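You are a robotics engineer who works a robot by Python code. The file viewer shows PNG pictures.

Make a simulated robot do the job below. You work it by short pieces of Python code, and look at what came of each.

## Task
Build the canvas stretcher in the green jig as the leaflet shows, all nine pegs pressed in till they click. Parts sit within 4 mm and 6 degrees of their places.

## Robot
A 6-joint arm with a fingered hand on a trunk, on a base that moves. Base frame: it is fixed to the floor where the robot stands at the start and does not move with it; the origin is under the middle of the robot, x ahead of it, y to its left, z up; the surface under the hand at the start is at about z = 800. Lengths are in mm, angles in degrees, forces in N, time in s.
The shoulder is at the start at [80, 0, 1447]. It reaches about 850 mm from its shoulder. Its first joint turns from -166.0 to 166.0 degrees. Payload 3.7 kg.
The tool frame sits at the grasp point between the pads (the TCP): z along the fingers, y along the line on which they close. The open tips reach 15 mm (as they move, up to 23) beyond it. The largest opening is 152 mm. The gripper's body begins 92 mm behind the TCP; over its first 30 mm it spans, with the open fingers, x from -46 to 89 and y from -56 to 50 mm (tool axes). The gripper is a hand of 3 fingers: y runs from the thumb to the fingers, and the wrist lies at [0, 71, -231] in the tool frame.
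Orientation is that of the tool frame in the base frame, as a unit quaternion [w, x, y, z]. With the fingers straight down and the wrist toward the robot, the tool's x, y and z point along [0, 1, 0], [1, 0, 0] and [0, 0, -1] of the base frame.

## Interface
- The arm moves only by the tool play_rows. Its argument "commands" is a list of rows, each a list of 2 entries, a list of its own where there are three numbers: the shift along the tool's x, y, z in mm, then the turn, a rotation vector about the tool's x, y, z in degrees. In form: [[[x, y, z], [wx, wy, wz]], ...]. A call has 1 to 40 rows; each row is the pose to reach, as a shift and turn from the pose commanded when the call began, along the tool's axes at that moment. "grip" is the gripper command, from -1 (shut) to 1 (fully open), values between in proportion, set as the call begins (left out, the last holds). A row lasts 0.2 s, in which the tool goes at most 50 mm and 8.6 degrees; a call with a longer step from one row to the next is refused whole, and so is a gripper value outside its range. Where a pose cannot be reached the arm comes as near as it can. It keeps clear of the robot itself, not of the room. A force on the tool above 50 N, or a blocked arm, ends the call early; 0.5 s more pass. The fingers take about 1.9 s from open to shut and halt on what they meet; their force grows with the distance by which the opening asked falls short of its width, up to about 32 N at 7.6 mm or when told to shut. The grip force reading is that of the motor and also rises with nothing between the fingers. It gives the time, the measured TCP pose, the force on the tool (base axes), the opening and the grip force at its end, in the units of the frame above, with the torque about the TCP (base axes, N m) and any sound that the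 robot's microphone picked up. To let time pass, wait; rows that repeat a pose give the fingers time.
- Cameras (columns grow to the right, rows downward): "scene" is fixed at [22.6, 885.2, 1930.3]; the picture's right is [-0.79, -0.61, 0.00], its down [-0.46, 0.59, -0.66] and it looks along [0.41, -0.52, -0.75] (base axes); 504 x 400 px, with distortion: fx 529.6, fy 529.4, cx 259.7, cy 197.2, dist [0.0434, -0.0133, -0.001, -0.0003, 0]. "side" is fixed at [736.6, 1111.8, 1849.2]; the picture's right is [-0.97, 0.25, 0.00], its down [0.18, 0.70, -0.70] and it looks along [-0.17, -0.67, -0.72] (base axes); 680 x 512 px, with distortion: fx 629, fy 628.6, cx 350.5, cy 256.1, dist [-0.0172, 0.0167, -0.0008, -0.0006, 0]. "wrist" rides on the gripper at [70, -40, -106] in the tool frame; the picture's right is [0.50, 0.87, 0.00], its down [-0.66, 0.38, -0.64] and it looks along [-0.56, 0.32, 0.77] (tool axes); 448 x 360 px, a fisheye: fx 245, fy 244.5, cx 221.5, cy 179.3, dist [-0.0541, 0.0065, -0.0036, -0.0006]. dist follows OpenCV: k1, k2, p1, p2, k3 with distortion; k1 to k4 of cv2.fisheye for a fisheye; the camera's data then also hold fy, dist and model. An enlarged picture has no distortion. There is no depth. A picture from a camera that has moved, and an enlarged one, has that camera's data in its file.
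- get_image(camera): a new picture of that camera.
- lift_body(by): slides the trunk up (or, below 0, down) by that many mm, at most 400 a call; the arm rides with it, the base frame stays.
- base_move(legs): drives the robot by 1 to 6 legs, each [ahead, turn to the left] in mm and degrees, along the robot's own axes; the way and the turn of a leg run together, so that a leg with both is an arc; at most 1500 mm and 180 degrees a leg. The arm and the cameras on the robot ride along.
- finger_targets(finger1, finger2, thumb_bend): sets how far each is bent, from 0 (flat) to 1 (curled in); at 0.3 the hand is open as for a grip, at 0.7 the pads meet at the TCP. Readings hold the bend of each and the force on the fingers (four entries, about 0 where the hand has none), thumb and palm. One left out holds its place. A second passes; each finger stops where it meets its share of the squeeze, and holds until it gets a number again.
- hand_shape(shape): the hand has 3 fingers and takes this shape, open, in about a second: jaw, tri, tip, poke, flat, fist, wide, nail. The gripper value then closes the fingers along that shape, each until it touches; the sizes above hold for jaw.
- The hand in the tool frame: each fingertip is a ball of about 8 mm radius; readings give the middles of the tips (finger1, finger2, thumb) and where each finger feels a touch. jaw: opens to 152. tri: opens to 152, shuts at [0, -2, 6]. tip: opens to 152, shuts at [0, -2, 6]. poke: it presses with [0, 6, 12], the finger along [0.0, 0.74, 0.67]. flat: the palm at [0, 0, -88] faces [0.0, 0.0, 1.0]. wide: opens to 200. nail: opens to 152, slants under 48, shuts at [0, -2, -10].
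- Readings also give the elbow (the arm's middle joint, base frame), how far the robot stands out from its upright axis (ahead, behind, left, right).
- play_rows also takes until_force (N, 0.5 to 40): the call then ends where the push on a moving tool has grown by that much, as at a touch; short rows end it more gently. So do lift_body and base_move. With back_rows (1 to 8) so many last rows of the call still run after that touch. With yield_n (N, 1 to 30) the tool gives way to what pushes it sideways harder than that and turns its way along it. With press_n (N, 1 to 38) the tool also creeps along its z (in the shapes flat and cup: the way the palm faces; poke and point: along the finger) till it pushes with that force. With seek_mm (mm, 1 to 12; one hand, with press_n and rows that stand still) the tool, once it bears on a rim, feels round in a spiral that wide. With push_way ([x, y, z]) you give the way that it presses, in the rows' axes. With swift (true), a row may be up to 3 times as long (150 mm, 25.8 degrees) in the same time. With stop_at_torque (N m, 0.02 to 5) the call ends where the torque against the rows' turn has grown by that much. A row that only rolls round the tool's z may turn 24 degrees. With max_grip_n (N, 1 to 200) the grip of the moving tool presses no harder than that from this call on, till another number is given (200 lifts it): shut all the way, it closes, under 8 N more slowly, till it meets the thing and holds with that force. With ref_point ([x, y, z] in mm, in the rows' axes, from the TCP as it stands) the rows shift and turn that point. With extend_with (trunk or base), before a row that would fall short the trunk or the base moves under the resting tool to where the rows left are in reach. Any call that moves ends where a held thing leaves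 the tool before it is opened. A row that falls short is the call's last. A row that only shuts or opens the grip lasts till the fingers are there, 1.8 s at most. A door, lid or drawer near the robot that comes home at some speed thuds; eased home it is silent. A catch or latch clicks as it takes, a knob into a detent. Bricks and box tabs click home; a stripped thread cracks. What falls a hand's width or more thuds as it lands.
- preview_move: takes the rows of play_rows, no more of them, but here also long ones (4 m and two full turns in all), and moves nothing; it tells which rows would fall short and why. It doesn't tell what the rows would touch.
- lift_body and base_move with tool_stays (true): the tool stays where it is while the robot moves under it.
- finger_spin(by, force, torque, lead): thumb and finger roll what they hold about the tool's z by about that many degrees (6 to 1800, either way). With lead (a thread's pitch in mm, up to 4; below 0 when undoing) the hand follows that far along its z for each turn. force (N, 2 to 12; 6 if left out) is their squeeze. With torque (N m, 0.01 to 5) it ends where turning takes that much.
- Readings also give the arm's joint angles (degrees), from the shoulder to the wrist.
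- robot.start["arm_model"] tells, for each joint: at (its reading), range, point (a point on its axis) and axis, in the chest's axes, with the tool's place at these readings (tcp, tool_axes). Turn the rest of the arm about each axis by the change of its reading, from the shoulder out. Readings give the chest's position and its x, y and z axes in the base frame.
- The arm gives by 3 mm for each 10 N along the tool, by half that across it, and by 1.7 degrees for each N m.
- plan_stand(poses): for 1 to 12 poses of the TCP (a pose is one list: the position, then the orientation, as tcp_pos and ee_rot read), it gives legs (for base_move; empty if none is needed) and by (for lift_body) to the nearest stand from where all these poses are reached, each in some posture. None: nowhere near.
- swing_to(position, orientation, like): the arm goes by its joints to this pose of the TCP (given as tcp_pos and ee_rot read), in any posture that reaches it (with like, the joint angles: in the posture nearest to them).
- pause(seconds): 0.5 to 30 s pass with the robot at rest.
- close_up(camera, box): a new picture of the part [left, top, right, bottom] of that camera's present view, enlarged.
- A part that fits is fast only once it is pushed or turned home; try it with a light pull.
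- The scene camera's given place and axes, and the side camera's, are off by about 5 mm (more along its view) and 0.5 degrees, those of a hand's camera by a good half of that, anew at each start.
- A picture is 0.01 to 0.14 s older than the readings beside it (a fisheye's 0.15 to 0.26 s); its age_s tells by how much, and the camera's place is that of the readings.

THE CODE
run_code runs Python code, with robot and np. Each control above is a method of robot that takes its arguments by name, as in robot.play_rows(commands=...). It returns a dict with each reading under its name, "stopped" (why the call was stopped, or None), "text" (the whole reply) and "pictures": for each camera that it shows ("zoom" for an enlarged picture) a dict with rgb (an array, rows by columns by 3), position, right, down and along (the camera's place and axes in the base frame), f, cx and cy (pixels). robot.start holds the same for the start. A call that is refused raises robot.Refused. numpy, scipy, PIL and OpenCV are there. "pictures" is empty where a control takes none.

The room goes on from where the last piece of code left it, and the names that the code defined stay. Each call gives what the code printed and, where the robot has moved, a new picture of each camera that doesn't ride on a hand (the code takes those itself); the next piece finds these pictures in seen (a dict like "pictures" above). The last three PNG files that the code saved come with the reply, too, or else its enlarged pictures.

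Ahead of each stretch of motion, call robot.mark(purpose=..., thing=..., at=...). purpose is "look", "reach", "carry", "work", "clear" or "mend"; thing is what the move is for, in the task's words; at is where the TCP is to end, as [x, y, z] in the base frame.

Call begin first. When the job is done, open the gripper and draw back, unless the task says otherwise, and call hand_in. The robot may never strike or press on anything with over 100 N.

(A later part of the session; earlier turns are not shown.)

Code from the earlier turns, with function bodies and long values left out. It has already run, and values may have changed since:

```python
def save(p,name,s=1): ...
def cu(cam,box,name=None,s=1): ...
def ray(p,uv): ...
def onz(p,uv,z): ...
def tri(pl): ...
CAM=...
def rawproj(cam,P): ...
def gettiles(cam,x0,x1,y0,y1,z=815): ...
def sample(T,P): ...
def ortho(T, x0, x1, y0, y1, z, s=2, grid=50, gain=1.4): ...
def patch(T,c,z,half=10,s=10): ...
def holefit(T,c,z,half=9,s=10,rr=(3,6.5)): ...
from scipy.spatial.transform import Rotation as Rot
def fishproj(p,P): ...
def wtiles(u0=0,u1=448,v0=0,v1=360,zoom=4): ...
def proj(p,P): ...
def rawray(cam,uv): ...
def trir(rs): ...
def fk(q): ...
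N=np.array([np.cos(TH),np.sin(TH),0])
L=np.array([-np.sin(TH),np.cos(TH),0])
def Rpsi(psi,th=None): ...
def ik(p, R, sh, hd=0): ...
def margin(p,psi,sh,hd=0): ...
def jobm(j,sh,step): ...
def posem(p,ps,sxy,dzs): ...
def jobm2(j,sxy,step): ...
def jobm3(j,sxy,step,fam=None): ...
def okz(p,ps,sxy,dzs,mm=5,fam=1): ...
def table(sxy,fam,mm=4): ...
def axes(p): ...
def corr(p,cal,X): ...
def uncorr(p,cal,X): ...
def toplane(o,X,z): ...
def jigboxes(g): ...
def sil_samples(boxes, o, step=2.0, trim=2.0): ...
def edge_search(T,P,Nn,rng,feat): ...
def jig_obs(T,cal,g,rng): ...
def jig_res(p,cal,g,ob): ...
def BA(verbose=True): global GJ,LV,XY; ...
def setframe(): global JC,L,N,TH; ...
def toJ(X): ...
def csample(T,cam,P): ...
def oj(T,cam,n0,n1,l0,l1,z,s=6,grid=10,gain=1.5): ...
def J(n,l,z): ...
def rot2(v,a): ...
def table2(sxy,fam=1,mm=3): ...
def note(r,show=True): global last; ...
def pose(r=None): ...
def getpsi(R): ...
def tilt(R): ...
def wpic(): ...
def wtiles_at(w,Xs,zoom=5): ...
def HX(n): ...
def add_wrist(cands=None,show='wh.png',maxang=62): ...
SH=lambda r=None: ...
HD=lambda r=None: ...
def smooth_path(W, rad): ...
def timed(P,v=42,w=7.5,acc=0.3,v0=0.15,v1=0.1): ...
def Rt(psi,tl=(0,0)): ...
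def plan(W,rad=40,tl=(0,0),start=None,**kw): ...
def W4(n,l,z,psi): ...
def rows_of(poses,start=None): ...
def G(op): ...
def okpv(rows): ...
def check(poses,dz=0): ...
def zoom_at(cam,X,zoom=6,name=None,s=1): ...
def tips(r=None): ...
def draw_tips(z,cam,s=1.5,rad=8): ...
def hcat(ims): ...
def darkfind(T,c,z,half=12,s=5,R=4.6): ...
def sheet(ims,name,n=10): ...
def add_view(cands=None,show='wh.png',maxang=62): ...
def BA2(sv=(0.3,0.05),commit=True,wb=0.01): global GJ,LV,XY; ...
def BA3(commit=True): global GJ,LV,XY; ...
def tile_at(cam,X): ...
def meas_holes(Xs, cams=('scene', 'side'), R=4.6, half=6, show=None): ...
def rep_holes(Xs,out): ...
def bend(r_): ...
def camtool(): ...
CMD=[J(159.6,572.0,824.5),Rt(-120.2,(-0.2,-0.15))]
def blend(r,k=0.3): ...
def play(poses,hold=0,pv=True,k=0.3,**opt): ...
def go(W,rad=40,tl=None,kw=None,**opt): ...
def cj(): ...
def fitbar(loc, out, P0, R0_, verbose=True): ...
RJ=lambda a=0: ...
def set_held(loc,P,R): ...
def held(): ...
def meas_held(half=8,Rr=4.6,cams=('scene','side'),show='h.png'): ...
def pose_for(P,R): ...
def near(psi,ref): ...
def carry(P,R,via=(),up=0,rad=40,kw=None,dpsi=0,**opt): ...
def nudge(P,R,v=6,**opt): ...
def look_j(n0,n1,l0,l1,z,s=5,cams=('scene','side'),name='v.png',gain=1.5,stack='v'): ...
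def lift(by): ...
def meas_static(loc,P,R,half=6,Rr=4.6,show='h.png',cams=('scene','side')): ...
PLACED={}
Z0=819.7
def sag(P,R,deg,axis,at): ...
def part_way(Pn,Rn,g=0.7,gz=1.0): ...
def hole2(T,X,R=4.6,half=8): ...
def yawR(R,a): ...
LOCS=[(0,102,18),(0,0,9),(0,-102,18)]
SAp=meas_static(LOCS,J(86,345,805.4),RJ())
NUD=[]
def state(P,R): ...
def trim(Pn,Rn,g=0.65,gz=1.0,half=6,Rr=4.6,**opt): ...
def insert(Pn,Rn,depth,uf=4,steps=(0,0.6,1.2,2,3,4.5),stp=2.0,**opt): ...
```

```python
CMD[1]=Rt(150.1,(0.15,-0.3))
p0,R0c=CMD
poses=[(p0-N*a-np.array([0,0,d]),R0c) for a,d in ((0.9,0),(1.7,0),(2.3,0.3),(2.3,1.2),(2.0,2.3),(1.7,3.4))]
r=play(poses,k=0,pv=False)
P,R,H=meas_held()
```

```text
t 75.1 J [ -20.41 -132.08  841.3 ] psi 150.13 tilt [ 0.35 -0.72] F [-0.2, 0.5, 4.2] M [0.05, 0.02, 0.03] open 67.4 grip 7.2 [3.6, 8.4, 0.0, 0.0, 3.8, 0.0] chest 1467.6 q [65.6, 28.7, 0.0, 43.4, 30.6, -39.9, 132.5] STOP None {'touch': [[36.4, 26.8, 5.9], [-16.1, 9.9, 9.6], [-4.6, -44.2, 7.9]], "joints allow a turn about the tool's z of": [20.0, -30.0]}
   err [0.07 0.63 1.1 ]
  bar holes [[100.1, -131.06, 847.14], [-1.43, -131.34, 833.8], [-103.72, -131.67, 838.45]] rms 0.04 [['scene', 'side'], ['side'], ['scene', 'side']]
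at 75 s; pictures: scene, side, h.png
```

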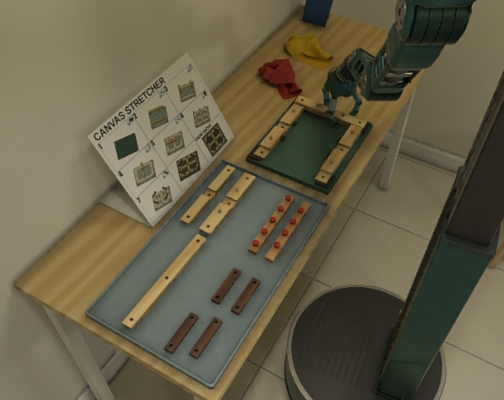

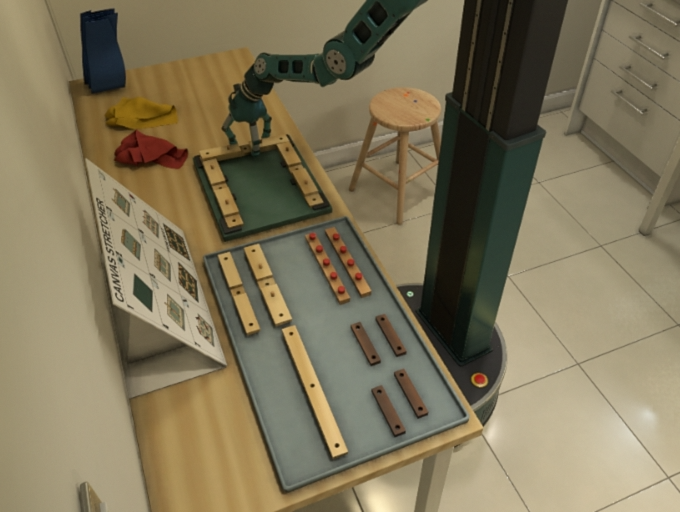

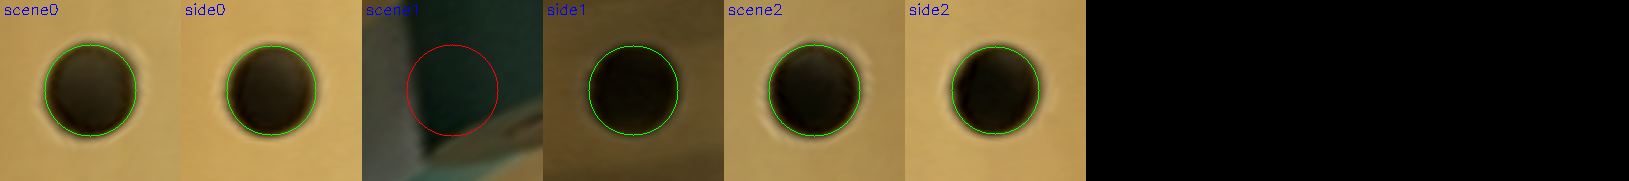

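```python
p0,R0c=CMD
poses=[(p0+N*a-L*b+np.array([0,0,d]),yawR(R0c,y)) for a,b,d,y in ((0.1,0.7,0.8,-0.1),(0.3,1.4,0.8,-0.2),(0.5,1.8,0.3,-0.25),(0.6,1.8,-0.8,-0.25))]
r=play(poses,k=0,pv=False,hold=1)
P,R,H=meas_held()
```

```text
t 76.1 J [ -20.39 -131.98  840.4 ] psi 149.71 tilt [ 0.25 -0.52] F [-0.3, 0.1, -0.7] M [0.02, 0.1, 0.0] open 67.5 grip 7.5 [3.6, 7.9, 0.1, 0.0, 3.9, 0.0] chest 1468.5 q [65.7, 29.2, 0.0, 42.2, 30.5, -39.0, 132.7] STOP None {'touch': [[36.1, 27.0, 6.0], [-16.3, 9.0, 10.2], [-5.3, -44.7, 6.8]], "joints allow a turn about the tool's z of": [20.0, -30.0]}
   err [-0.52  2.53  1.  ]
  bar holes [[100.61, -134.14, 841.34], [-1.24, -133.32, 830.82], [-103.36, -132.55, 838.31]] rms 0.06 [['scene', 'side'], ['side'], ['scene', 'side']]
at 76 s; pictures: scene, side, h.png
```

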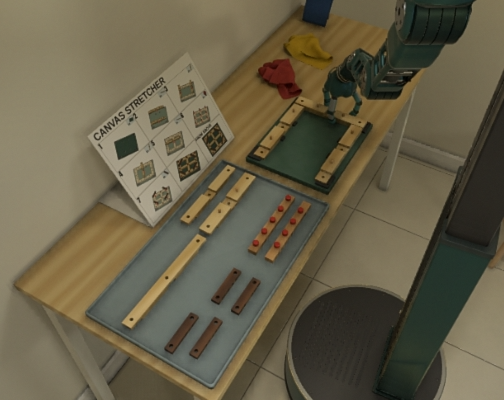

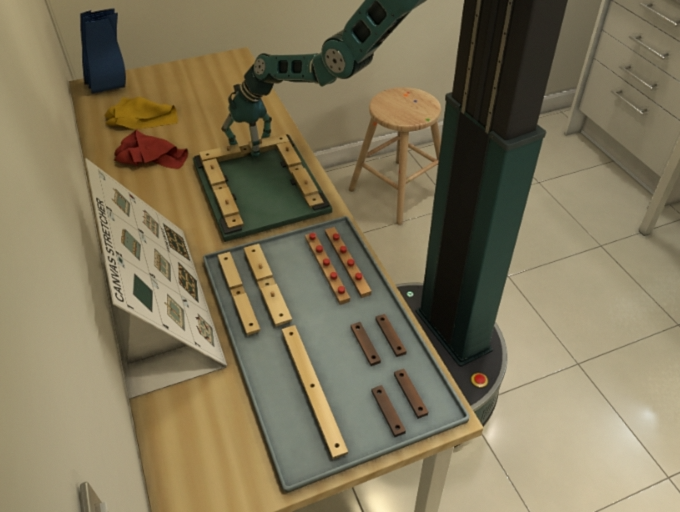

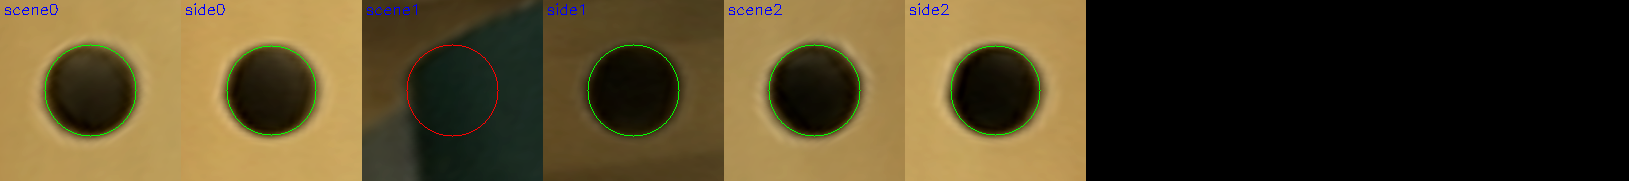

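```python
P,R=held();d=J(-0.8,-131.75,Z0)-P;dy=Rot.from_matrix(RJ(-90)@R.T).as_rotvec(degrees=True)[2]
p0,R0c=CMD;print(d,dy)
pt=p0+np.r_[d[:2]*0.9,d[2]-0.3]
r=play([((p0+pt)/2,yawR(R0c,dy*0.35)),(pt,yawR(R0c,dy*0.7))],k=0,pv=False,hold=1)
P,R,H=meas_held()
```

```text
[ 0.09188672  1.57545957 -2.12466959] 0.44648130787324475
t 77.1 J [ -20.62 -132.15  839.7 ] psi 149.71 tilt [ 0.35 -0.47] F [1.7, -0.4, 4.0] M [0.06, 0.12, 0.07] open 68.0 grip 10.8 [5.1, 12.4, 0.0, 0.1, 4.1, 0.1] chest 1468.7 q [65.6, 29.2, 0.0, 41.9, 30.7, -38.8, 132.4] STOP None {'touch': [[36.8, 26.8, 5.9], [-17.3, 10.4, 11.7], [-5.1, -44.8, 6.8]], "joints allow a turn about the tool's z of": [20.0, -30.0]}
   err [-1.02  0.96  2.72]
  bar holes [[100.62, -133.05, 839.88], [-1.31, -132.61, 830.08], [-103.37, -132.22, 838.27]] rms 0.05 [['scene', 'side'], ['side'], ['scene', 'side']]
at 77 s; pictures: scene, side, h.png
```

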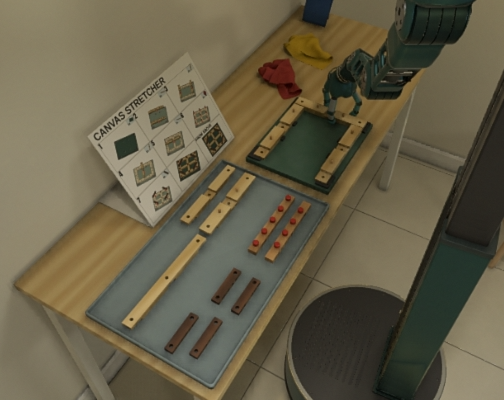

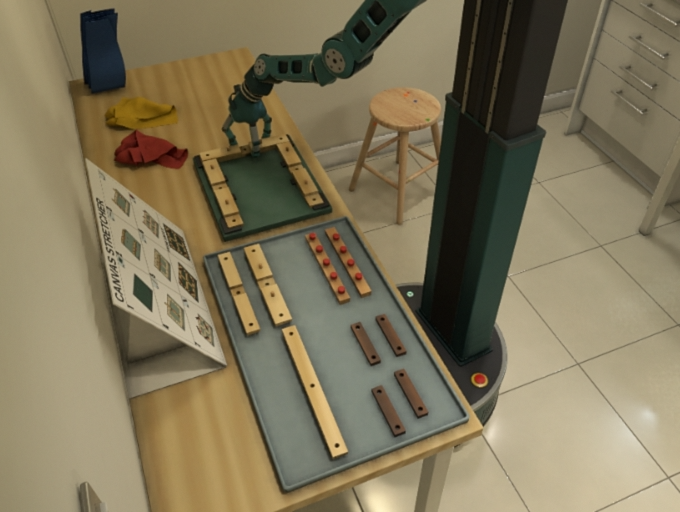

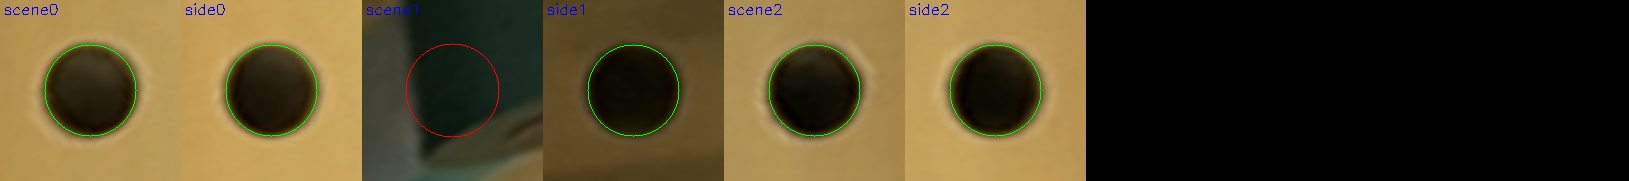

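```python
p0,R0c=CMD
r=play([(p0+N*0.2+L*0.3+[0,0,1.5],yawR(R0c,0.1)),(p0+N*0.4+L*0.6+[0,0,2.0],yawR(R0c,0.2))],k=0,pv=False)
P,R,H=meas_held()
```

```text
t 77.7 J [ -20.51 -130.65  839.3 ] psi 150.22 tilt [ 0.2  -0.41] F [1.3, -0.3, -0.5] M [-0.01, 0.03, -0.02] open 68.0 grip 8.3 [4.2, 7.7, 0.1, 0.0, 4.5, 0.0] chest 1466.7 q [65.6, 28.8, 0.0, 43.0, 30.5, -39.7, 132.4] STOP None {'touch': [[35.6, 27.1, 5.6], [-16.6, 8.6, 9.8], [-5.4, -45.2, 7.1]], "joints allow a turn about the tool's z of": [20.0, -30.0]}
   err [-1.31  1.86  0.32]
  bar holes [[100.64, -131.31, 840.2], [-1.27, -131.63, 830.26], [-103.35, -132.01, 838.32]] rms 0.05 [['scene', 'side'], ['side'], ['scene', 'side']]
at 78 s; pictures: scene, side, h.png
```

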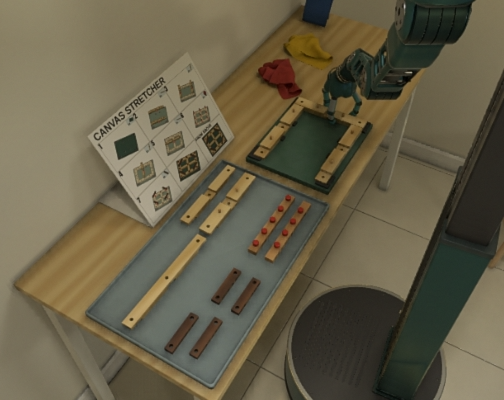

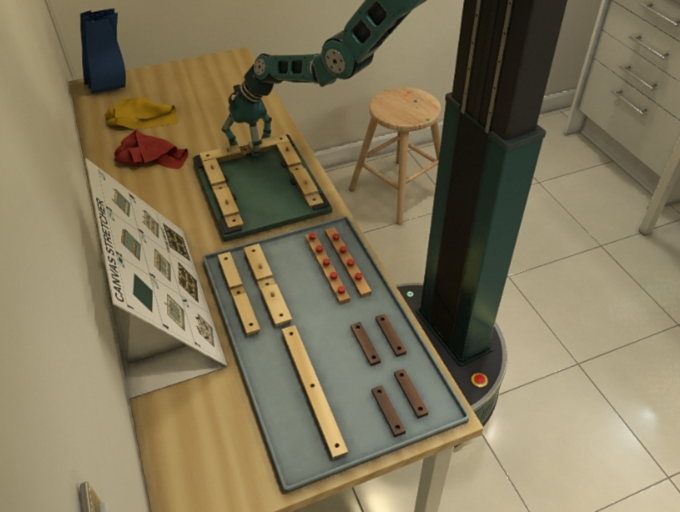

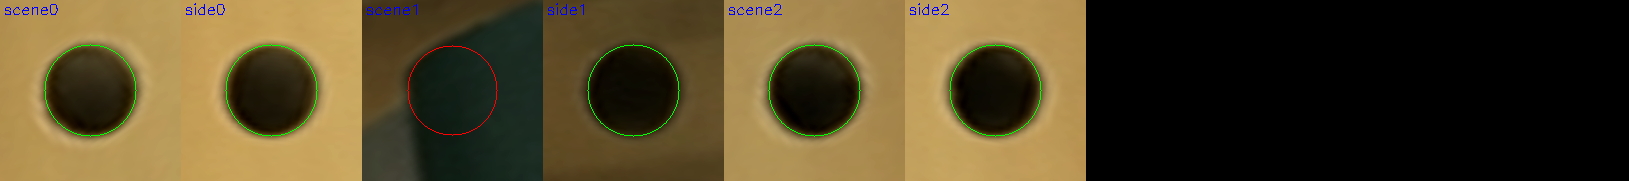

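```python
def release(dirv,op,d=4,up=1.0):
    p0,R0c=CMD
    r=play([(p0,R0c),(p0,R0c),(p0+dirv*d*0.5+[0,0,up/2],R0c),(p0+dirv*d+[0,0,up],R0c)],grip=G(op),pv=False);print(toJ(tips()).round(1));return r
robot.mark(purpose='clear',thing='first side bar',at=(CMD[0]-L*4+[0,0,50]).round().tolist())
release(-L,82)
PLACED['SR']=meas_static(LOCS,J(-1,-131.6,Z0),RJ(-90));
```

```text
t 79.7 J [ -19.76 -133.99  841.2 ] psi 150.13 tilt [ 0.35 -0.72] F [-0.4, 0.3, 0.2] M [-0.01, 0.0, -0.01] open 82.9 grip 0.0 [0.0, 0.0, 0.1, 0.0, 0.0, 0.1] chest 1466.8 q [65.9, 29.8, 0.0, 41.3, 31.2, -39.2, 131.5] STOP None {"joints allow a turn about the tool's z of": [20.0, -20.0]}
   err [-0.56  2.53  1.22]
[[ -62.7 -159.1  834.5]
 [ -19.1  -86.5  836.1]
 [  24.4 -158.4  836. ]]
  bar holes [[100.66, -130.6, 837.71], [-1.34, -130.72, 828.69], [-103.34, -130.84, 837.67]] rms 0.04 [['scene', 'side'], ['side'], ['scene', 'side']]
at 80 s; pictures: scene, side, h.png
```

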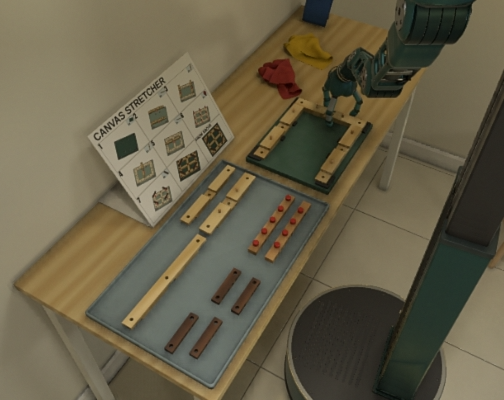

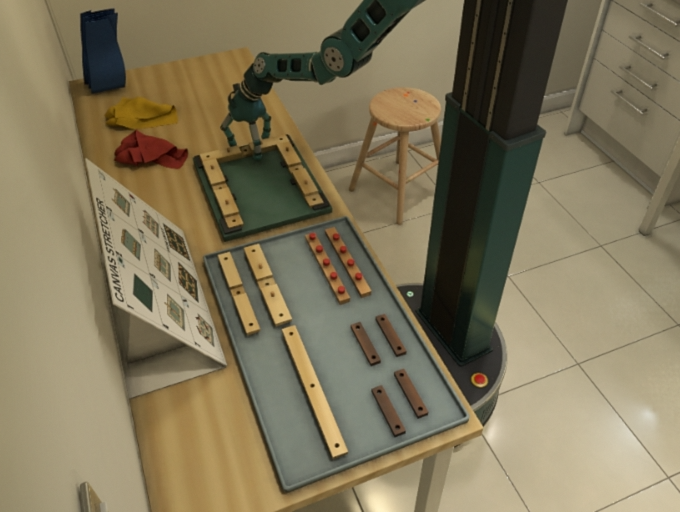

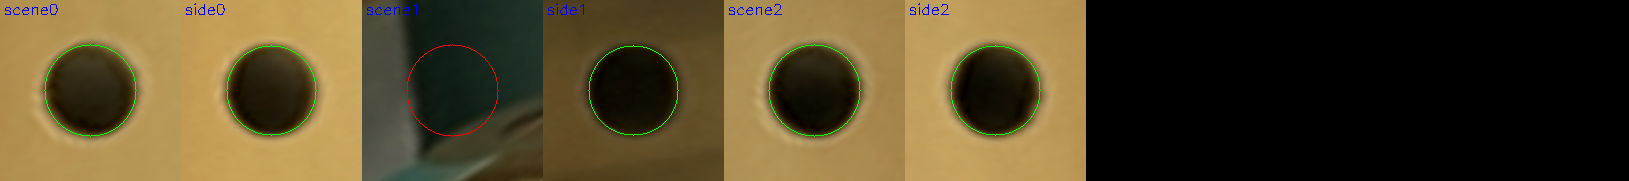

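```python
c=cj();t=toJ(SAp[0]);c[3]=near(c[3],-210)
W=[W4(c[0],c[1],897,c[3]),W4(t[0]-5.5,t[1]+21,885,-60),W4(t[0]-5.5,t[1]+21,850,-60)]
rows,poses=plan(W,rad=[(20,50),(50,18)],start=tuple(CMD));print(check(poses),check([(J(t[0]-5.5,t[1]+21,824),Rt(-60))]))
robot.mark(purpose='reach',thing='second side bar',at=J(t[0]-5.5,t[1]+21,825).round().tolist())
r=go(W,rad=[(20,50),(50,18)],tl=(0,0),grip=G(76),kw=dict(acc=0.2,v0=0.1,v1=0.05,w=8.2))
print(toJ(tips()).round(1))
r=note(robot.finger_targets(finger1=bend(34)));print(r['fingertips'],r['bend'],toJ(tips()).round(1));blend(r,0.3)
p,R=pose();save(np.vstack([hcat([draw_tips(zoom_at(c_,p+[0,0,10]),c_,s=1.3) for c_ in CAM])]),'f.png')
Xs=[J(101.3,132.3,828.7),J(101.3,0.3,828.7),J(-102.7,132.4,828.7),J(-102.7,0.4,828.7),J(100.7,-130.6,837.7),J(-103.3,-130.8,837.7)]
out=meas_holes(Xs,half=5,show='h.png');rep_holes(Xs,out);
```

```text
[13.4, 21.6, 31.1, 36.6, 40.9, 44.7, 42.3, 38.9, 35.8, 32.8, 30.0, 27.4, 24.9, 22.7, 20.7, 18.8, 17.1, 15.5, 14.1, 12.8, 12.0, 12.5, 16.1, 18.2] [9.2]
t 85.1 J [ 81.76 366.13 846.6 ] psi -60.19 tilt [-0.36  0.05] F [0.0, -0.4, 0.7] M [-0.01, -0.01, 0.04] open 76.1 grip 0.0 [0.1, 0.0, 0.0, 0.0, 0.1, 0.1] chest 1466.8 q [2.1, 25.0, 0.0, 51.7, 35.3, -95.3, 61.8] STOP None {"joints allow a turn about the tool's z of": [100.0, -60.0]}
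   err [ 1.38  0.2  -3.4 ]
[[128.6 365.8 840.9]
 [ 58.1 326.1 841.2]
 [ 57.8 407.6 840.6]]
t 86.0 J [ 81.45 366.07 846.6 ] psi -60.19 tilt [-0.36  0.05] F [-0.9, 1.3, 0.2] M [0.01, 0.0, 0.01] open 56.0 grip 0.0 [0.1, 0.0, 0.0, 0.0, 0.0, 0.0] chest 1466.8 q [2.2, 24.9, 0.0, 51.8, 35.3, -95.4, 61.8] STOP None {'mean force': [-0.05, -0.05, -0.14]}
[[30.6, 18.1, 6.1], [-40.4, 23.0, 5.7], [-0.2, -47.9, 5.8]] [0.56, 0.5, 0.5] [[117.  365.5 840.5]
 [ 57.8 326.  841.2]
 [ 57.5 407.5 840.6]]
  pred [101.3 132.3 828.7]  scene [101.35 132.67] side [101.38 132.7 ]  TRI [101.37 132.64 828.66]
  pred [1.013e+02 3.000e-01 8.287e+02] 
  pred [-102.7  132.4  828.7]  scene [-102.79  132.52] side [-102.59  132.52]  TRI [-102.69  132.25  828.44]
  pred [-1.027e+02  4.000e-01  8.287e+02]  scene [-102.72    0.45] side [-102.94    0.46]  TRI [-1.0283e+02  7.9000e-01  8.2900e+02]
  pred [ 100.7 -130.6  837.7]  scene [ 100.67 -130.64] side [ 100.66 -130.68]  TRI [ 100.66 -130.62  837.73]
  pred [-103.3 -130.8  837.7]  scene [-103.16 -130.69] side [-103.32 -130.64]  TRI [-103.24 -130.4   837.91]
at 86 s; pictures: scene, side, f.png, h.png
```

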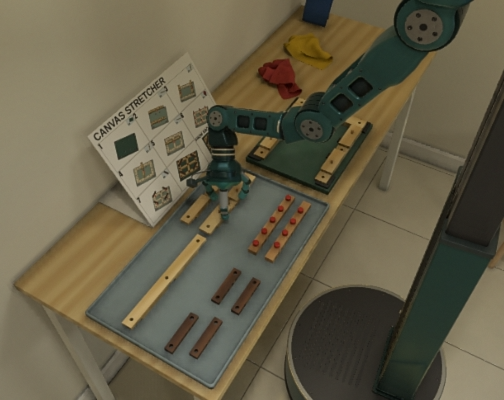

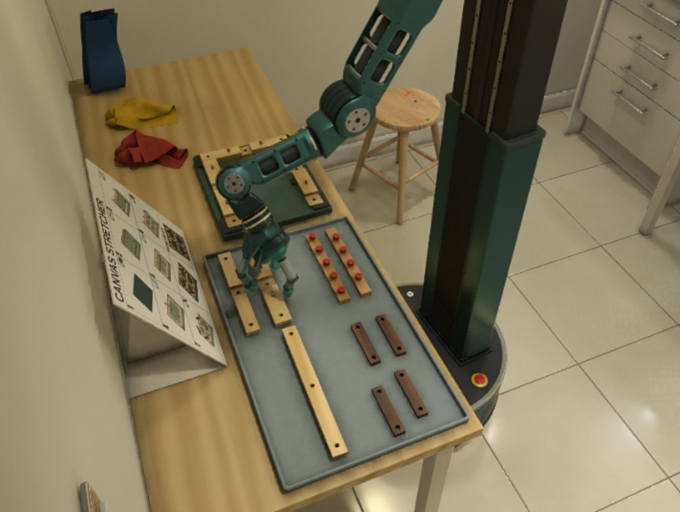

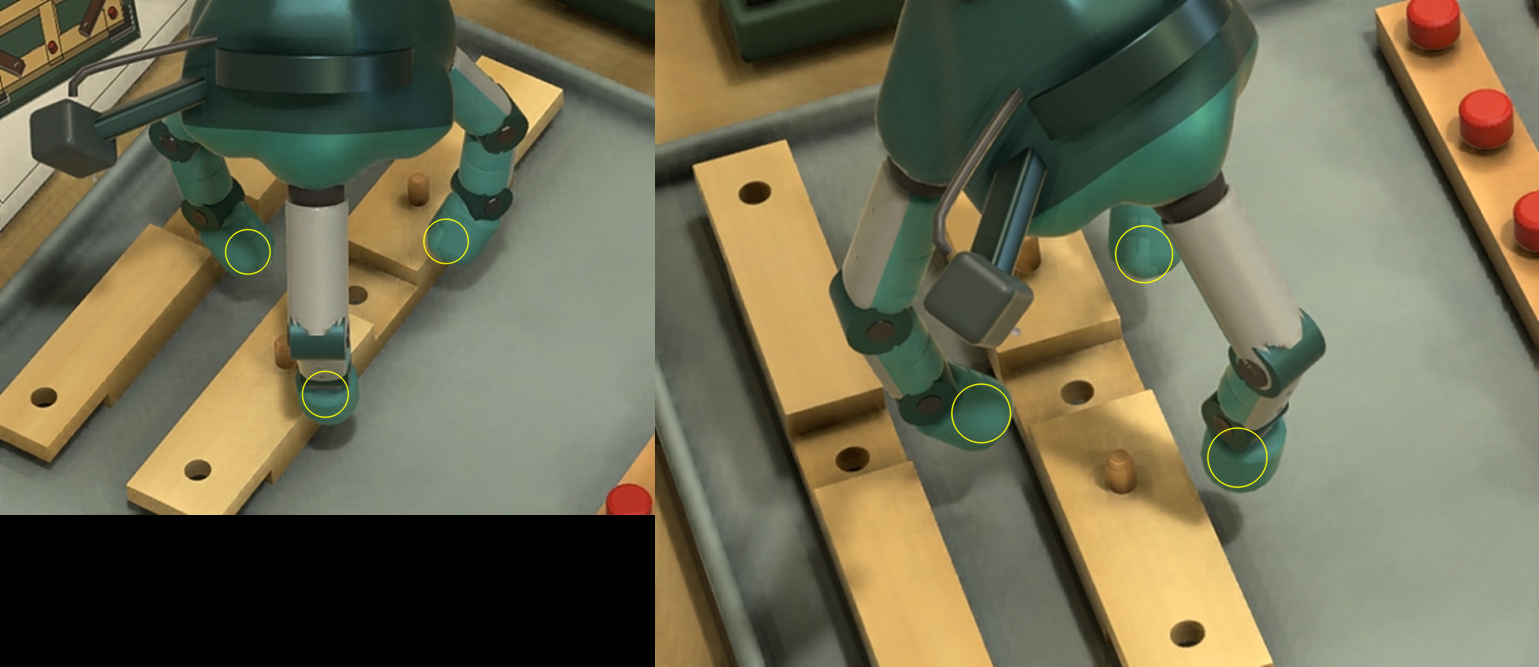

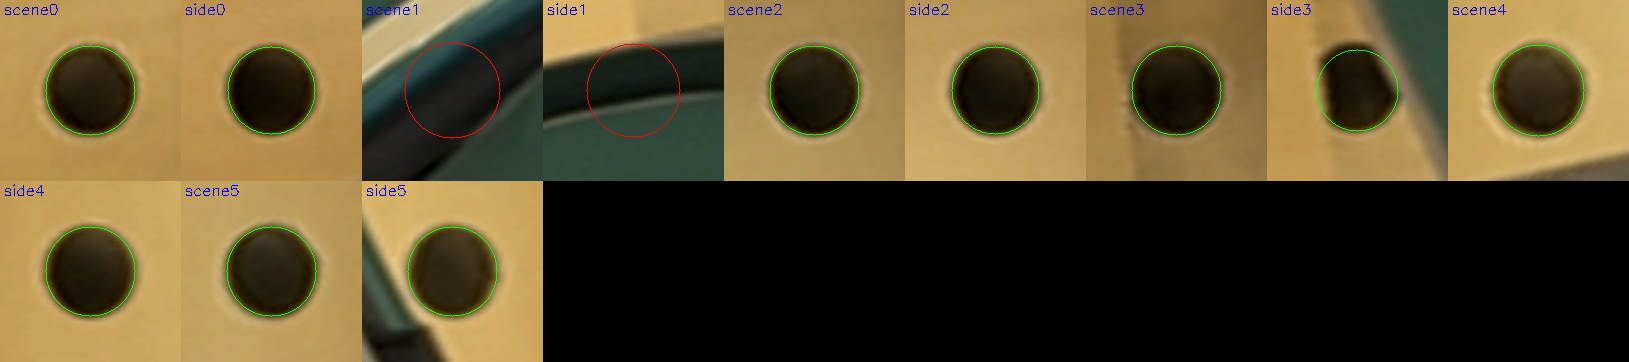

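```python
CMD[0]=J(81.3,366,847.3)
r=go([W4(t[0]-5.5,t[1]+21,838,-60),W4(t[0]-5.5,t[1]+21,825.3,-60)],rad=6,tl=(0,0),kw=dict(v=10,acc=0.5));print(toJ(tips()).round(1))
r=note(robot.finger_targets(finger1=0.665));print(r['fingertips'],toJ(tips()).round(1));blend(r,0.2)
P,R,H=meas_static(LOCS,SAp[0]-3*N,RJ());set_held(LOCS,P,R)
```

```text
t 87.1 J [ 80.78 364.85 826.7 ] psi -60.19 tilt [-0.36  0.05] F [-0.7, 0.8, 0.1] M [-0.01, -0.01, 0.02] open 56.0 grip 0.1 [0.0, 0.1, 0.0, 0.0, 0.1, 0.0] chest 1466.8 q [2.2, 27.1, 0.0, 42.8, 35.1, -89.9, 57.9] STOP None {"joints allow a turn about the tool's z of": [100.0, -30.0]}
   err [ 0.39 -1.07  1.4 ]
[[116.3 364.3 820.6]
 [ 57.2 324.8 821.3]
 [ 56.8 406.3 820.7]]
t 88.2 J [ 82.66 365.3  826.5 ] psi -60.30 tilt [-0.18 -0.27] F [2.3, 0.0, 2.5] M [0.02, -0.09, 0.05] open 48.4 grip 8.8 [8.1, 3.3, 0.0, 0.0, 3.7, 0.0] chest 1466.8 q [2.2, 26.9, 0.0, 43.4, 35.1, -90.0, 58.0] STOP None {'mean force': [0.95, 0.13, 1.22], 'touch': [[16.0, 8.3, 9.7], [-34.8, 26.8, 6.6], [6.5, -43.8, 6.0]]}
[[21.3, 11.4, 9.7], [-41.1, 23.8, 6.3], [-0.2, -47.9, 5.8]] [[106.9 365.9 816.9]
 [ 58.8 324.2 820.2]
 [ 58.8 406.8 820.5]]
  bar holes [[81.14, 446.92, 823.69], [80.81, 344.92, 814.73], [80.48, 242.93, 823.76]] rms 0.04 [['scene', 'side'], ['scene', 'side'], ['scene']]
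at 88 s; pictures: scene, side, h.png
```

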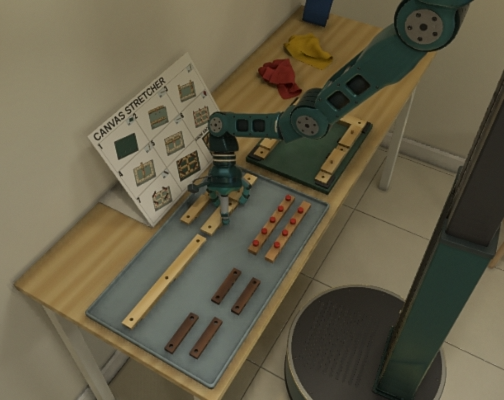

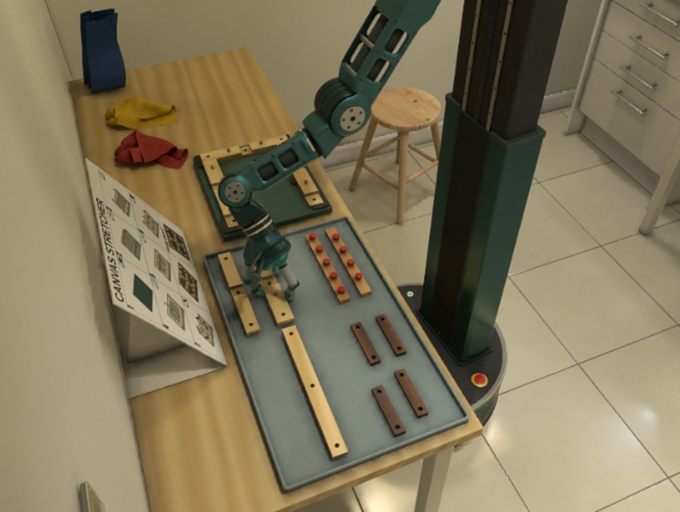

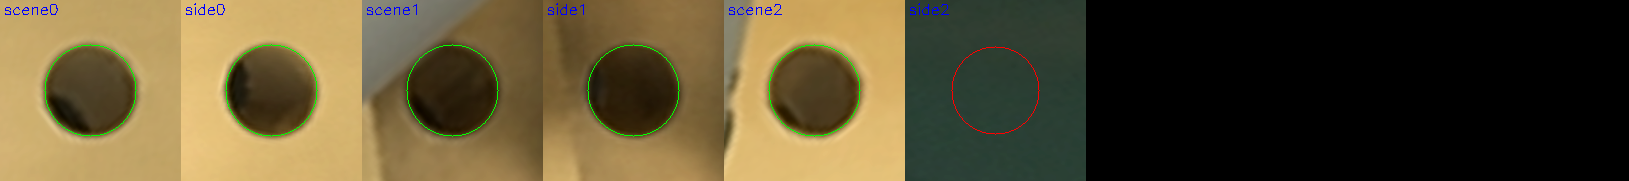

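```python
P,R=held();set_held(LOCS,*sag(P,R,0.3,N,CMD[0]-[0,0,6]))
c=cj();TG=J(-0.68,134.6,Z0);p,Rq=pose_for(TG,RJ(-90))
robot.mark(purpose='carry',thing='second side bar',at=p.round().tolist())
r=carry(TG+[0,0,14.5],RJ(-90),via=[W4(c[0],c[1],895,c[3])],up=40,dpsi=-90,rad=[(25,30),(30,20)],kw=dict(v=36,acc=0.16,v0=0.1,v1=0.04),hold=1);print(r['fingertips'])
P,R,H=meas_held(half=10)
```

```text
t 92.5 J [ 20.96 134.77 854.5 ] psi -149.55 tilt [0.35 0.32] F [0.2, 0.3, -0.6] M [0.01, 0.02, 0.03] open 48.2 grip 7.0 [7.0, 3.4, 0.0, 0.0, 3.6, 0.0] chest 1466.8 q [40.1, 3.9, 0.0, 84.3, 37.4, -72.6, 109.5] STOP None {'touch': [[16.1, 8.6, 10.0], [-35.2, 26.6, 7.4], [5.7, -44.0, 7.6]], "joints allow a turn about the tool's z of": [40.0, -90.0]}
   err [0.99 0.23 0.14]
[[21.8, 12.0, 10.5], [-41.1, 23.8, 6.3], [-0.2, -47.9, 5.8]]
  bar holes [[102.0, 133.91, 852.15], [0.03, 133.01, 842.82], [-101.99, 132.06, 851.48]] rms 0.10 [['side'], ['scene', 'side'], ['scene', 'side']]
at 93 s; pictures: scene, side, h.png
```

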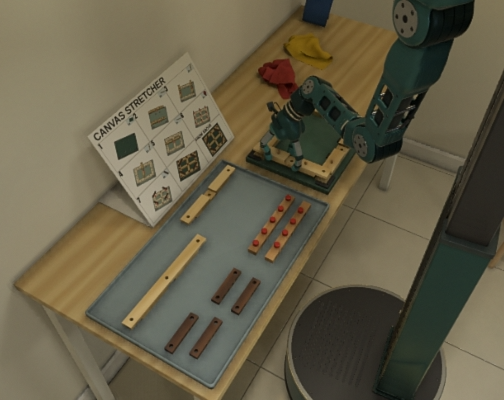

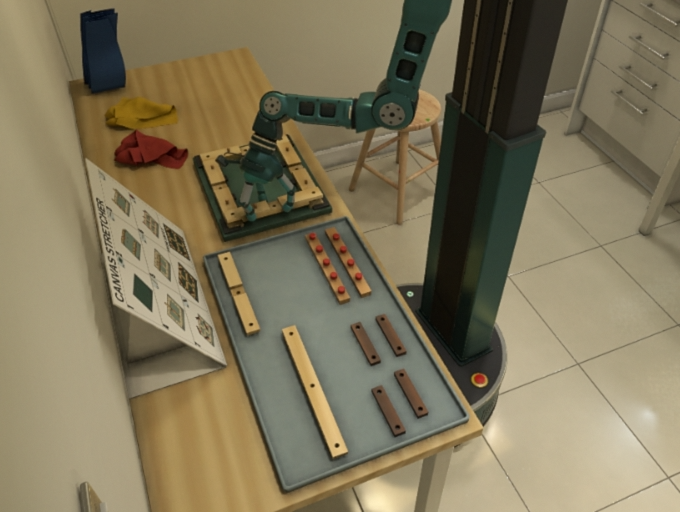

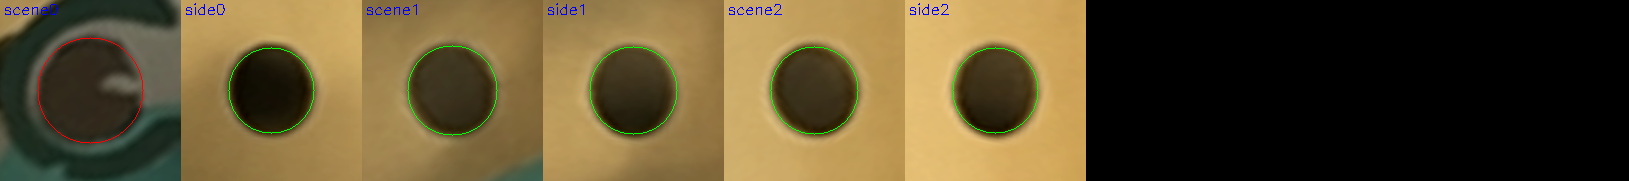

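```python
P,R,H=trim(J(-0.68,134.6,Z0+11.5),RJ(-90),g=0.8)
e=toJ(P)[0]+0.68;print(e)
if abs(e)<0.8 and toJ(H)[:,1].min()>133.0:
    r=insert(J(-0.68+0.3*e,toJ(P)[1],Z0),R,0.5,uf=3.5)
    P,R,H=meas_held()
```

```text
t 93.3 J [ 20.52 136.65 853.3 ] psi -150.32 tilt [0.2 0.7] F [0.2, 0.0, -0.2] M [0.0, -0.01, 0.02] open 48.2 grip 7.0 [6.9, 3.5, 0.0, 0.1, 3.5, 0.1] chest 1466.8 q [39.6, 3.7, 0.0, 84.1, 36.8, -71.8, 110.2] STOP None {'touch': [[15.8, 8.5, 9.6], [-35.1, 26.8, 7.6], [6.5, -43.9, 6.6]], "joints allow a turn about the tool's z of": [40.0, -90.0]}
   err [0.78 0.89 1.57]
  bar holes [[101.17, 134.58, 848.75], [-0.84, 134.71, 839.82], [-102.83, 134.83, 848.88]] rms 0.13 [['side'], ['scene', 'side'], ['scene', 'side']]
  asked [-0.59  1.26 -2.62 -0.42] got [-0.9   1.69 -3.   -0.59] left [ 0.16 -0.11  0.38  0.07] dq [-0.28 -0.14  0.   -0.37 -0.23  0.77  0.31]
-0.1609241224950677
t 96.2 J [ 18.86 136.37 840.9 ] psi -150.22 tilt [-0.19  0.54] F [1.0, 0.4, 1.7] M [-0.04, -0.03, -0.01] open 48.2 grip 7.6 [7.8, 3.7, 0.0, 0.0, 4.0, 0.1] chest 1468.4 q [39.7, 4.0, 0.0, 81.2, 37.4, -69.7, 108.4] STOP stopped in row 10: the force on the tool changed by as much as was asked; the commanded pose now lies on the row's line, as far along as the tool got {'touch': [[15.9, 9.7, 10.9], [-34.4, 27.2, 7.1], [4.9, -44.2, 6.9]], "joints allow a turn about the tool's z of": [40.0, -300.0], 'stopped in row 10': "the force on the tool changed by as much as was asked; the commanded pose now lies on the row's line, as far along as the tool got"}
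  bar holes [[100.95, 133.73, 838.09], [-1.05, 133.97, 829.11], [-103.05, 134.24, 838.12]] rms 0.09 [['side'], ['scene', 'side'], ['scene', 'side']]
at 96 s; pictures: scene, side, h.png
```

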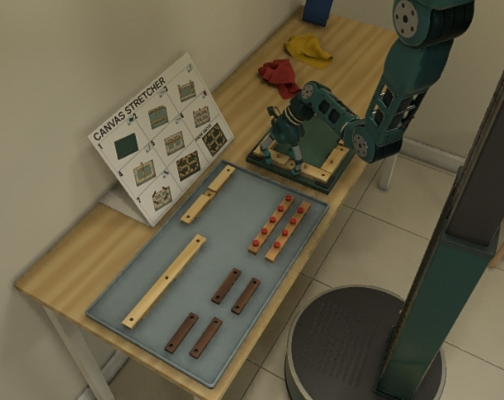

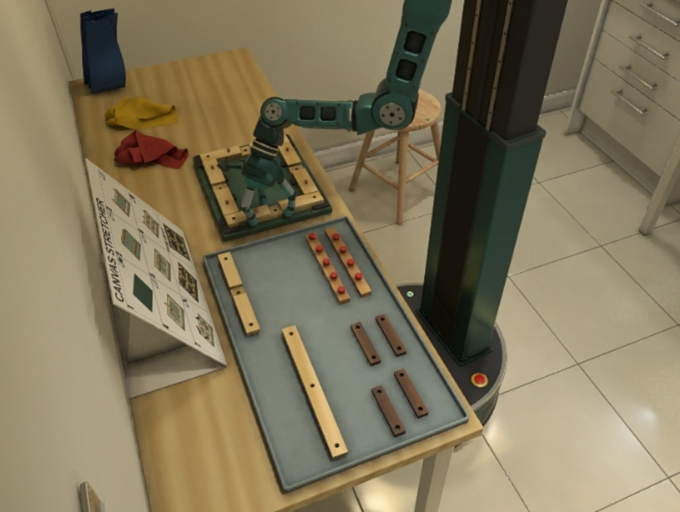

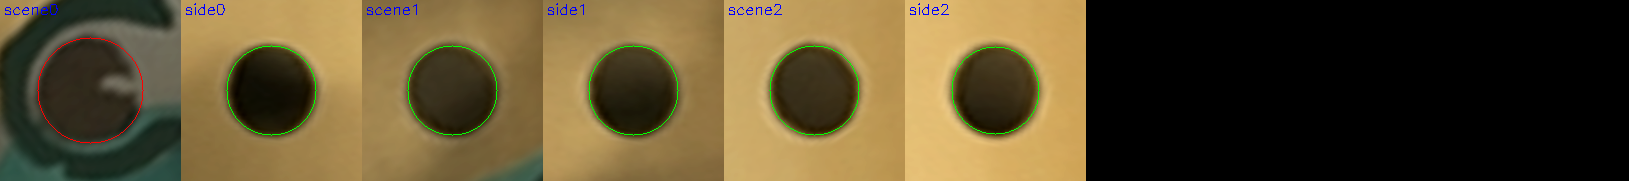

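```python
CMD[0]=J(19.4,136.0,840.8);CMD[1]=Rt(-150.2,(0,0.6))
robot.mark(purpose='clear',thing='second side bar',at=(CMD[0]+L*4+[0,0,50]).round().tolist())
release(L,82)
PLACED['SL']=meas_static(LOCS,J(-1,133,Z0),RJ(-90));
SCp=meas_static(LOCS,J(151,345,805.4),RJ(),show='h2.png')
```

```text
t 98.3 J [ 19.06 139.27 843.4 ] psi -150.22 tilt [-0.19  0.54] F [-0.4, 0.1, -0.2] M [-0.03, 0.03, 0.0] open 81.9 grip 0.0 [0.0, 0.0, 0.0, 0.0, 0.0, 0.0] chest 1468.5 q [39.1, 3.5, 0.0, 82.0, 37.2, -69.6, 109.1] STOP None {"joints allow a turn about the tool's z of": [40.0, -300.0]}
   err [-0.34 -0.73  1.6 ]
[[ 18.6  89.2 837.7]
 [-23.3 164.  838.1]
 [ 61.8 164.3 835.8]]
  bar holes [[100.89, 133.56, 837.48], [-1.11, 133.73, 828.46], [-103.11, 133.9, 837.45]] rms 0.03 [['side'], ['scene', 'side'], ['scene', 'side']]
  bar holes [[150.89, 446.97, 823.47], [150.9, 344.98, 814.4], [150.91, 242.97, 823.34]] rms 0.04 [['scene', 'side'], ['scene', 'side'], ['scene', 'side']]
at 98 s; pictures: scene, side, h.png, h2.png
```

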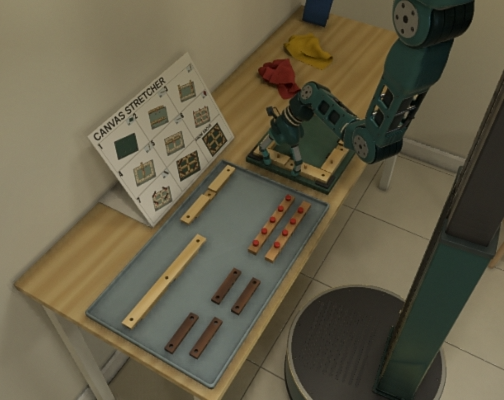

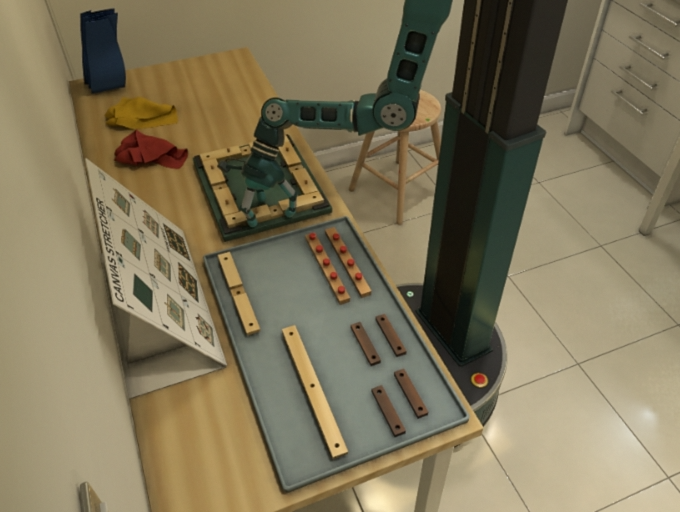

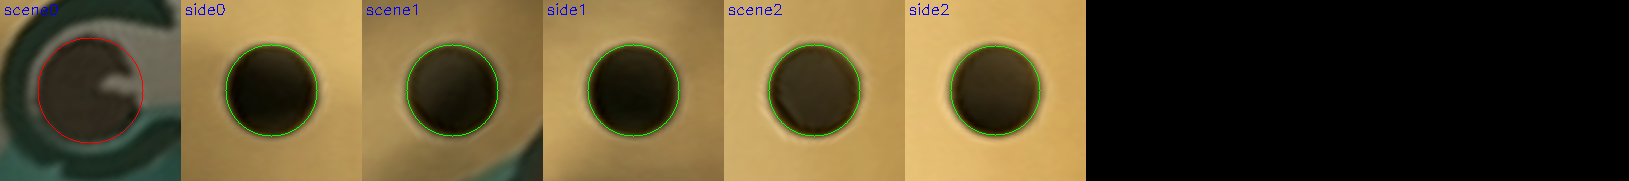

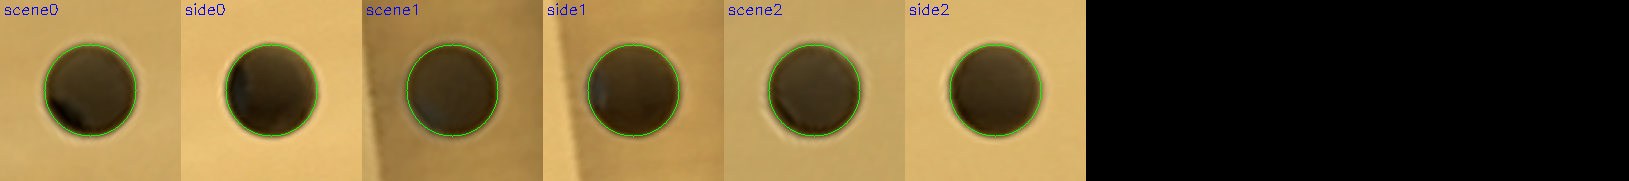

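```python
t=toJ(SCp[0])
for dz in (0,-30,-50,-70):
    print(dz,'SC',check([(J(153,325,z_),Rt(-120)) for z_ in (825,895)]+[(J(-21,-2,z_),Rt(-210)) for z_ in (840,895)],dz),
     'LC s-62',check([(J(90,570,z_),Rt(-120)) for z_ in (825,895)]+[(J(5,-62,z_),Rt(-120)) for z_ in (840,865,895)],dz),
     'LC s+62',check([(J(90,695,z_),Rt(-120)) for z_ in (825,895)]+[(J(5,62,z_),Rt(-120)) for z_ in (840,865,895)],dz))
```

```text
0 SC [8.6, 31.9, 16.6, 12.7] LC s-62 [6.5, 26.4, -99, -99, 7.0] LC s+62 [-99, -99, 23.7, 18.8, 13.3]
-30 SC [18.9, 38.0, 14.3, 11.1] LC s-62 [16.8, 23.5, -99, 7.0, 12.3] LC s+62 [-99, 6.0, 17.8, 13.3, 8.2]
-50 SC [25.5, 34.5, 13.0, 10.1] LC s-62 [23.3, 21.9, 5.6, 12.7, 8.2] LC s+62 [-99, 11.2, 14.2, 9.9, 5.0]
-70 SC [31.9, 31.0, 11.9, 9.2] LC s-62 [26.4, 20.4, 11.3, 10.1, 4.5] LC s+62 [-99, 11.1, 10.7, 6.6, 1.9]
at 98 s; pictures: none, as the robot has not moved
```

```python
c=cj();t=toJ(SCp[0])
robot.mark(purpose='reach',thing='short cross bar',at=J(t[0]+2.5,t[1]-20,825).round().tolist())
r=go([W4(c[0],c[1],895,c[3]),W4(t[0]+2.5,t[1]-20,897,-120)],rad=[(20,60)],tl=(0,0),grip=G(80),kw=dict(acc=0.2,v0=0.1,v1=0.05,w=8.2))
r=lift(-50)
print(toJ(tips()).round(1))
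Xs=[J(101.3,0.6,828.7),J(-102.7,0.5,828.7),J(100.7,-130.6,837.7),J(-103.3,-130.8,837.7),J(100.9,133.5,837.7),J(-103.1,133.9,837.7),J(-1.3,-130.7,828.7),J(-1.1,133.7,828.7)]
out=meas_holes(Xs,half=5,show='h.png');rep_holes(Xs,out);
p,R=pose();save(np.vstack([hcat([draw_tips(zoom_at(c_,p+[0,0,10]),c_,s=1.3) for c_ in CAM])]),'f.png')
```

```text
t 100.9 J [154.17 325.35 899.  ] psi -120.01 tilt [-0.11  0.04] F [0.6, 0.0, 0.3] M [0.03, -0.01, -0.01] open 79.7 grip 0.1 [0.1, 0.0, 0.0, 0.1, 0.1, 0.1] chest 1468.5 q [7.7, 22.2, 0.0, 67.7, 36.3, -72.2, 112.6] STOP None {"joints allow a turn about the tool's z of": [40.0, -70.0]}
   err [0.77 0.37 2.  ]
t 102.0 J [154.59 324.79 848.9 ] psi -120.12 tilt [-0.11  0.04] F [-0.1, 0.6, 0.3] M [0.01, -0.01, 0.01] open 79.7 grip 0.1 [0.0, 0.0, 0.1, 0.0, 0.0, 0.0] chest 1417.9 q [7.8, 22.1, 0.0, 67.6, 36.4, -72.0, 112.4] STOP None {}
[[178.7 282.6 843.1]
 [106.5 324.6 842.4]
 [178.8 366.1 841.6]]
  pred [1.013e+02 6.000e-01 8.287e+02] 
  pred [-1.027e+02  5.000e-01  8.287e+02]  scene [-102.72    0.46]
  pred [ 100.7 -130.6  837.7]  scene [ 100.67 -130.64] side [ 100.66 -130.7 ]  TRI [ 100.66 -130.63  837.73]
  pred [-103.3 -130.8  837.7]  scene [-106.69 -125.68] side [-103.3  -130.68]  TRI [-104.58 -132.93  833.83]
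  pred [100.9 133.5 837.7]  scene [100.91 133.77]
  pred [-103.1  133.9  837.7]  scene [-103.2   134.06] side [-103.07  134.16]  TRI [-103.14  133.91  837.51]
  pred [  -1.3 -130.7  828.7] 
  pred [ -1.1 133.7 828.7]  scene [ -1.23 134.01] side [ -1.02 133.94]  TRI [ -1.1  133.71 828.43]
at 102 s; pictures: scene, side, h.png, f.png
```

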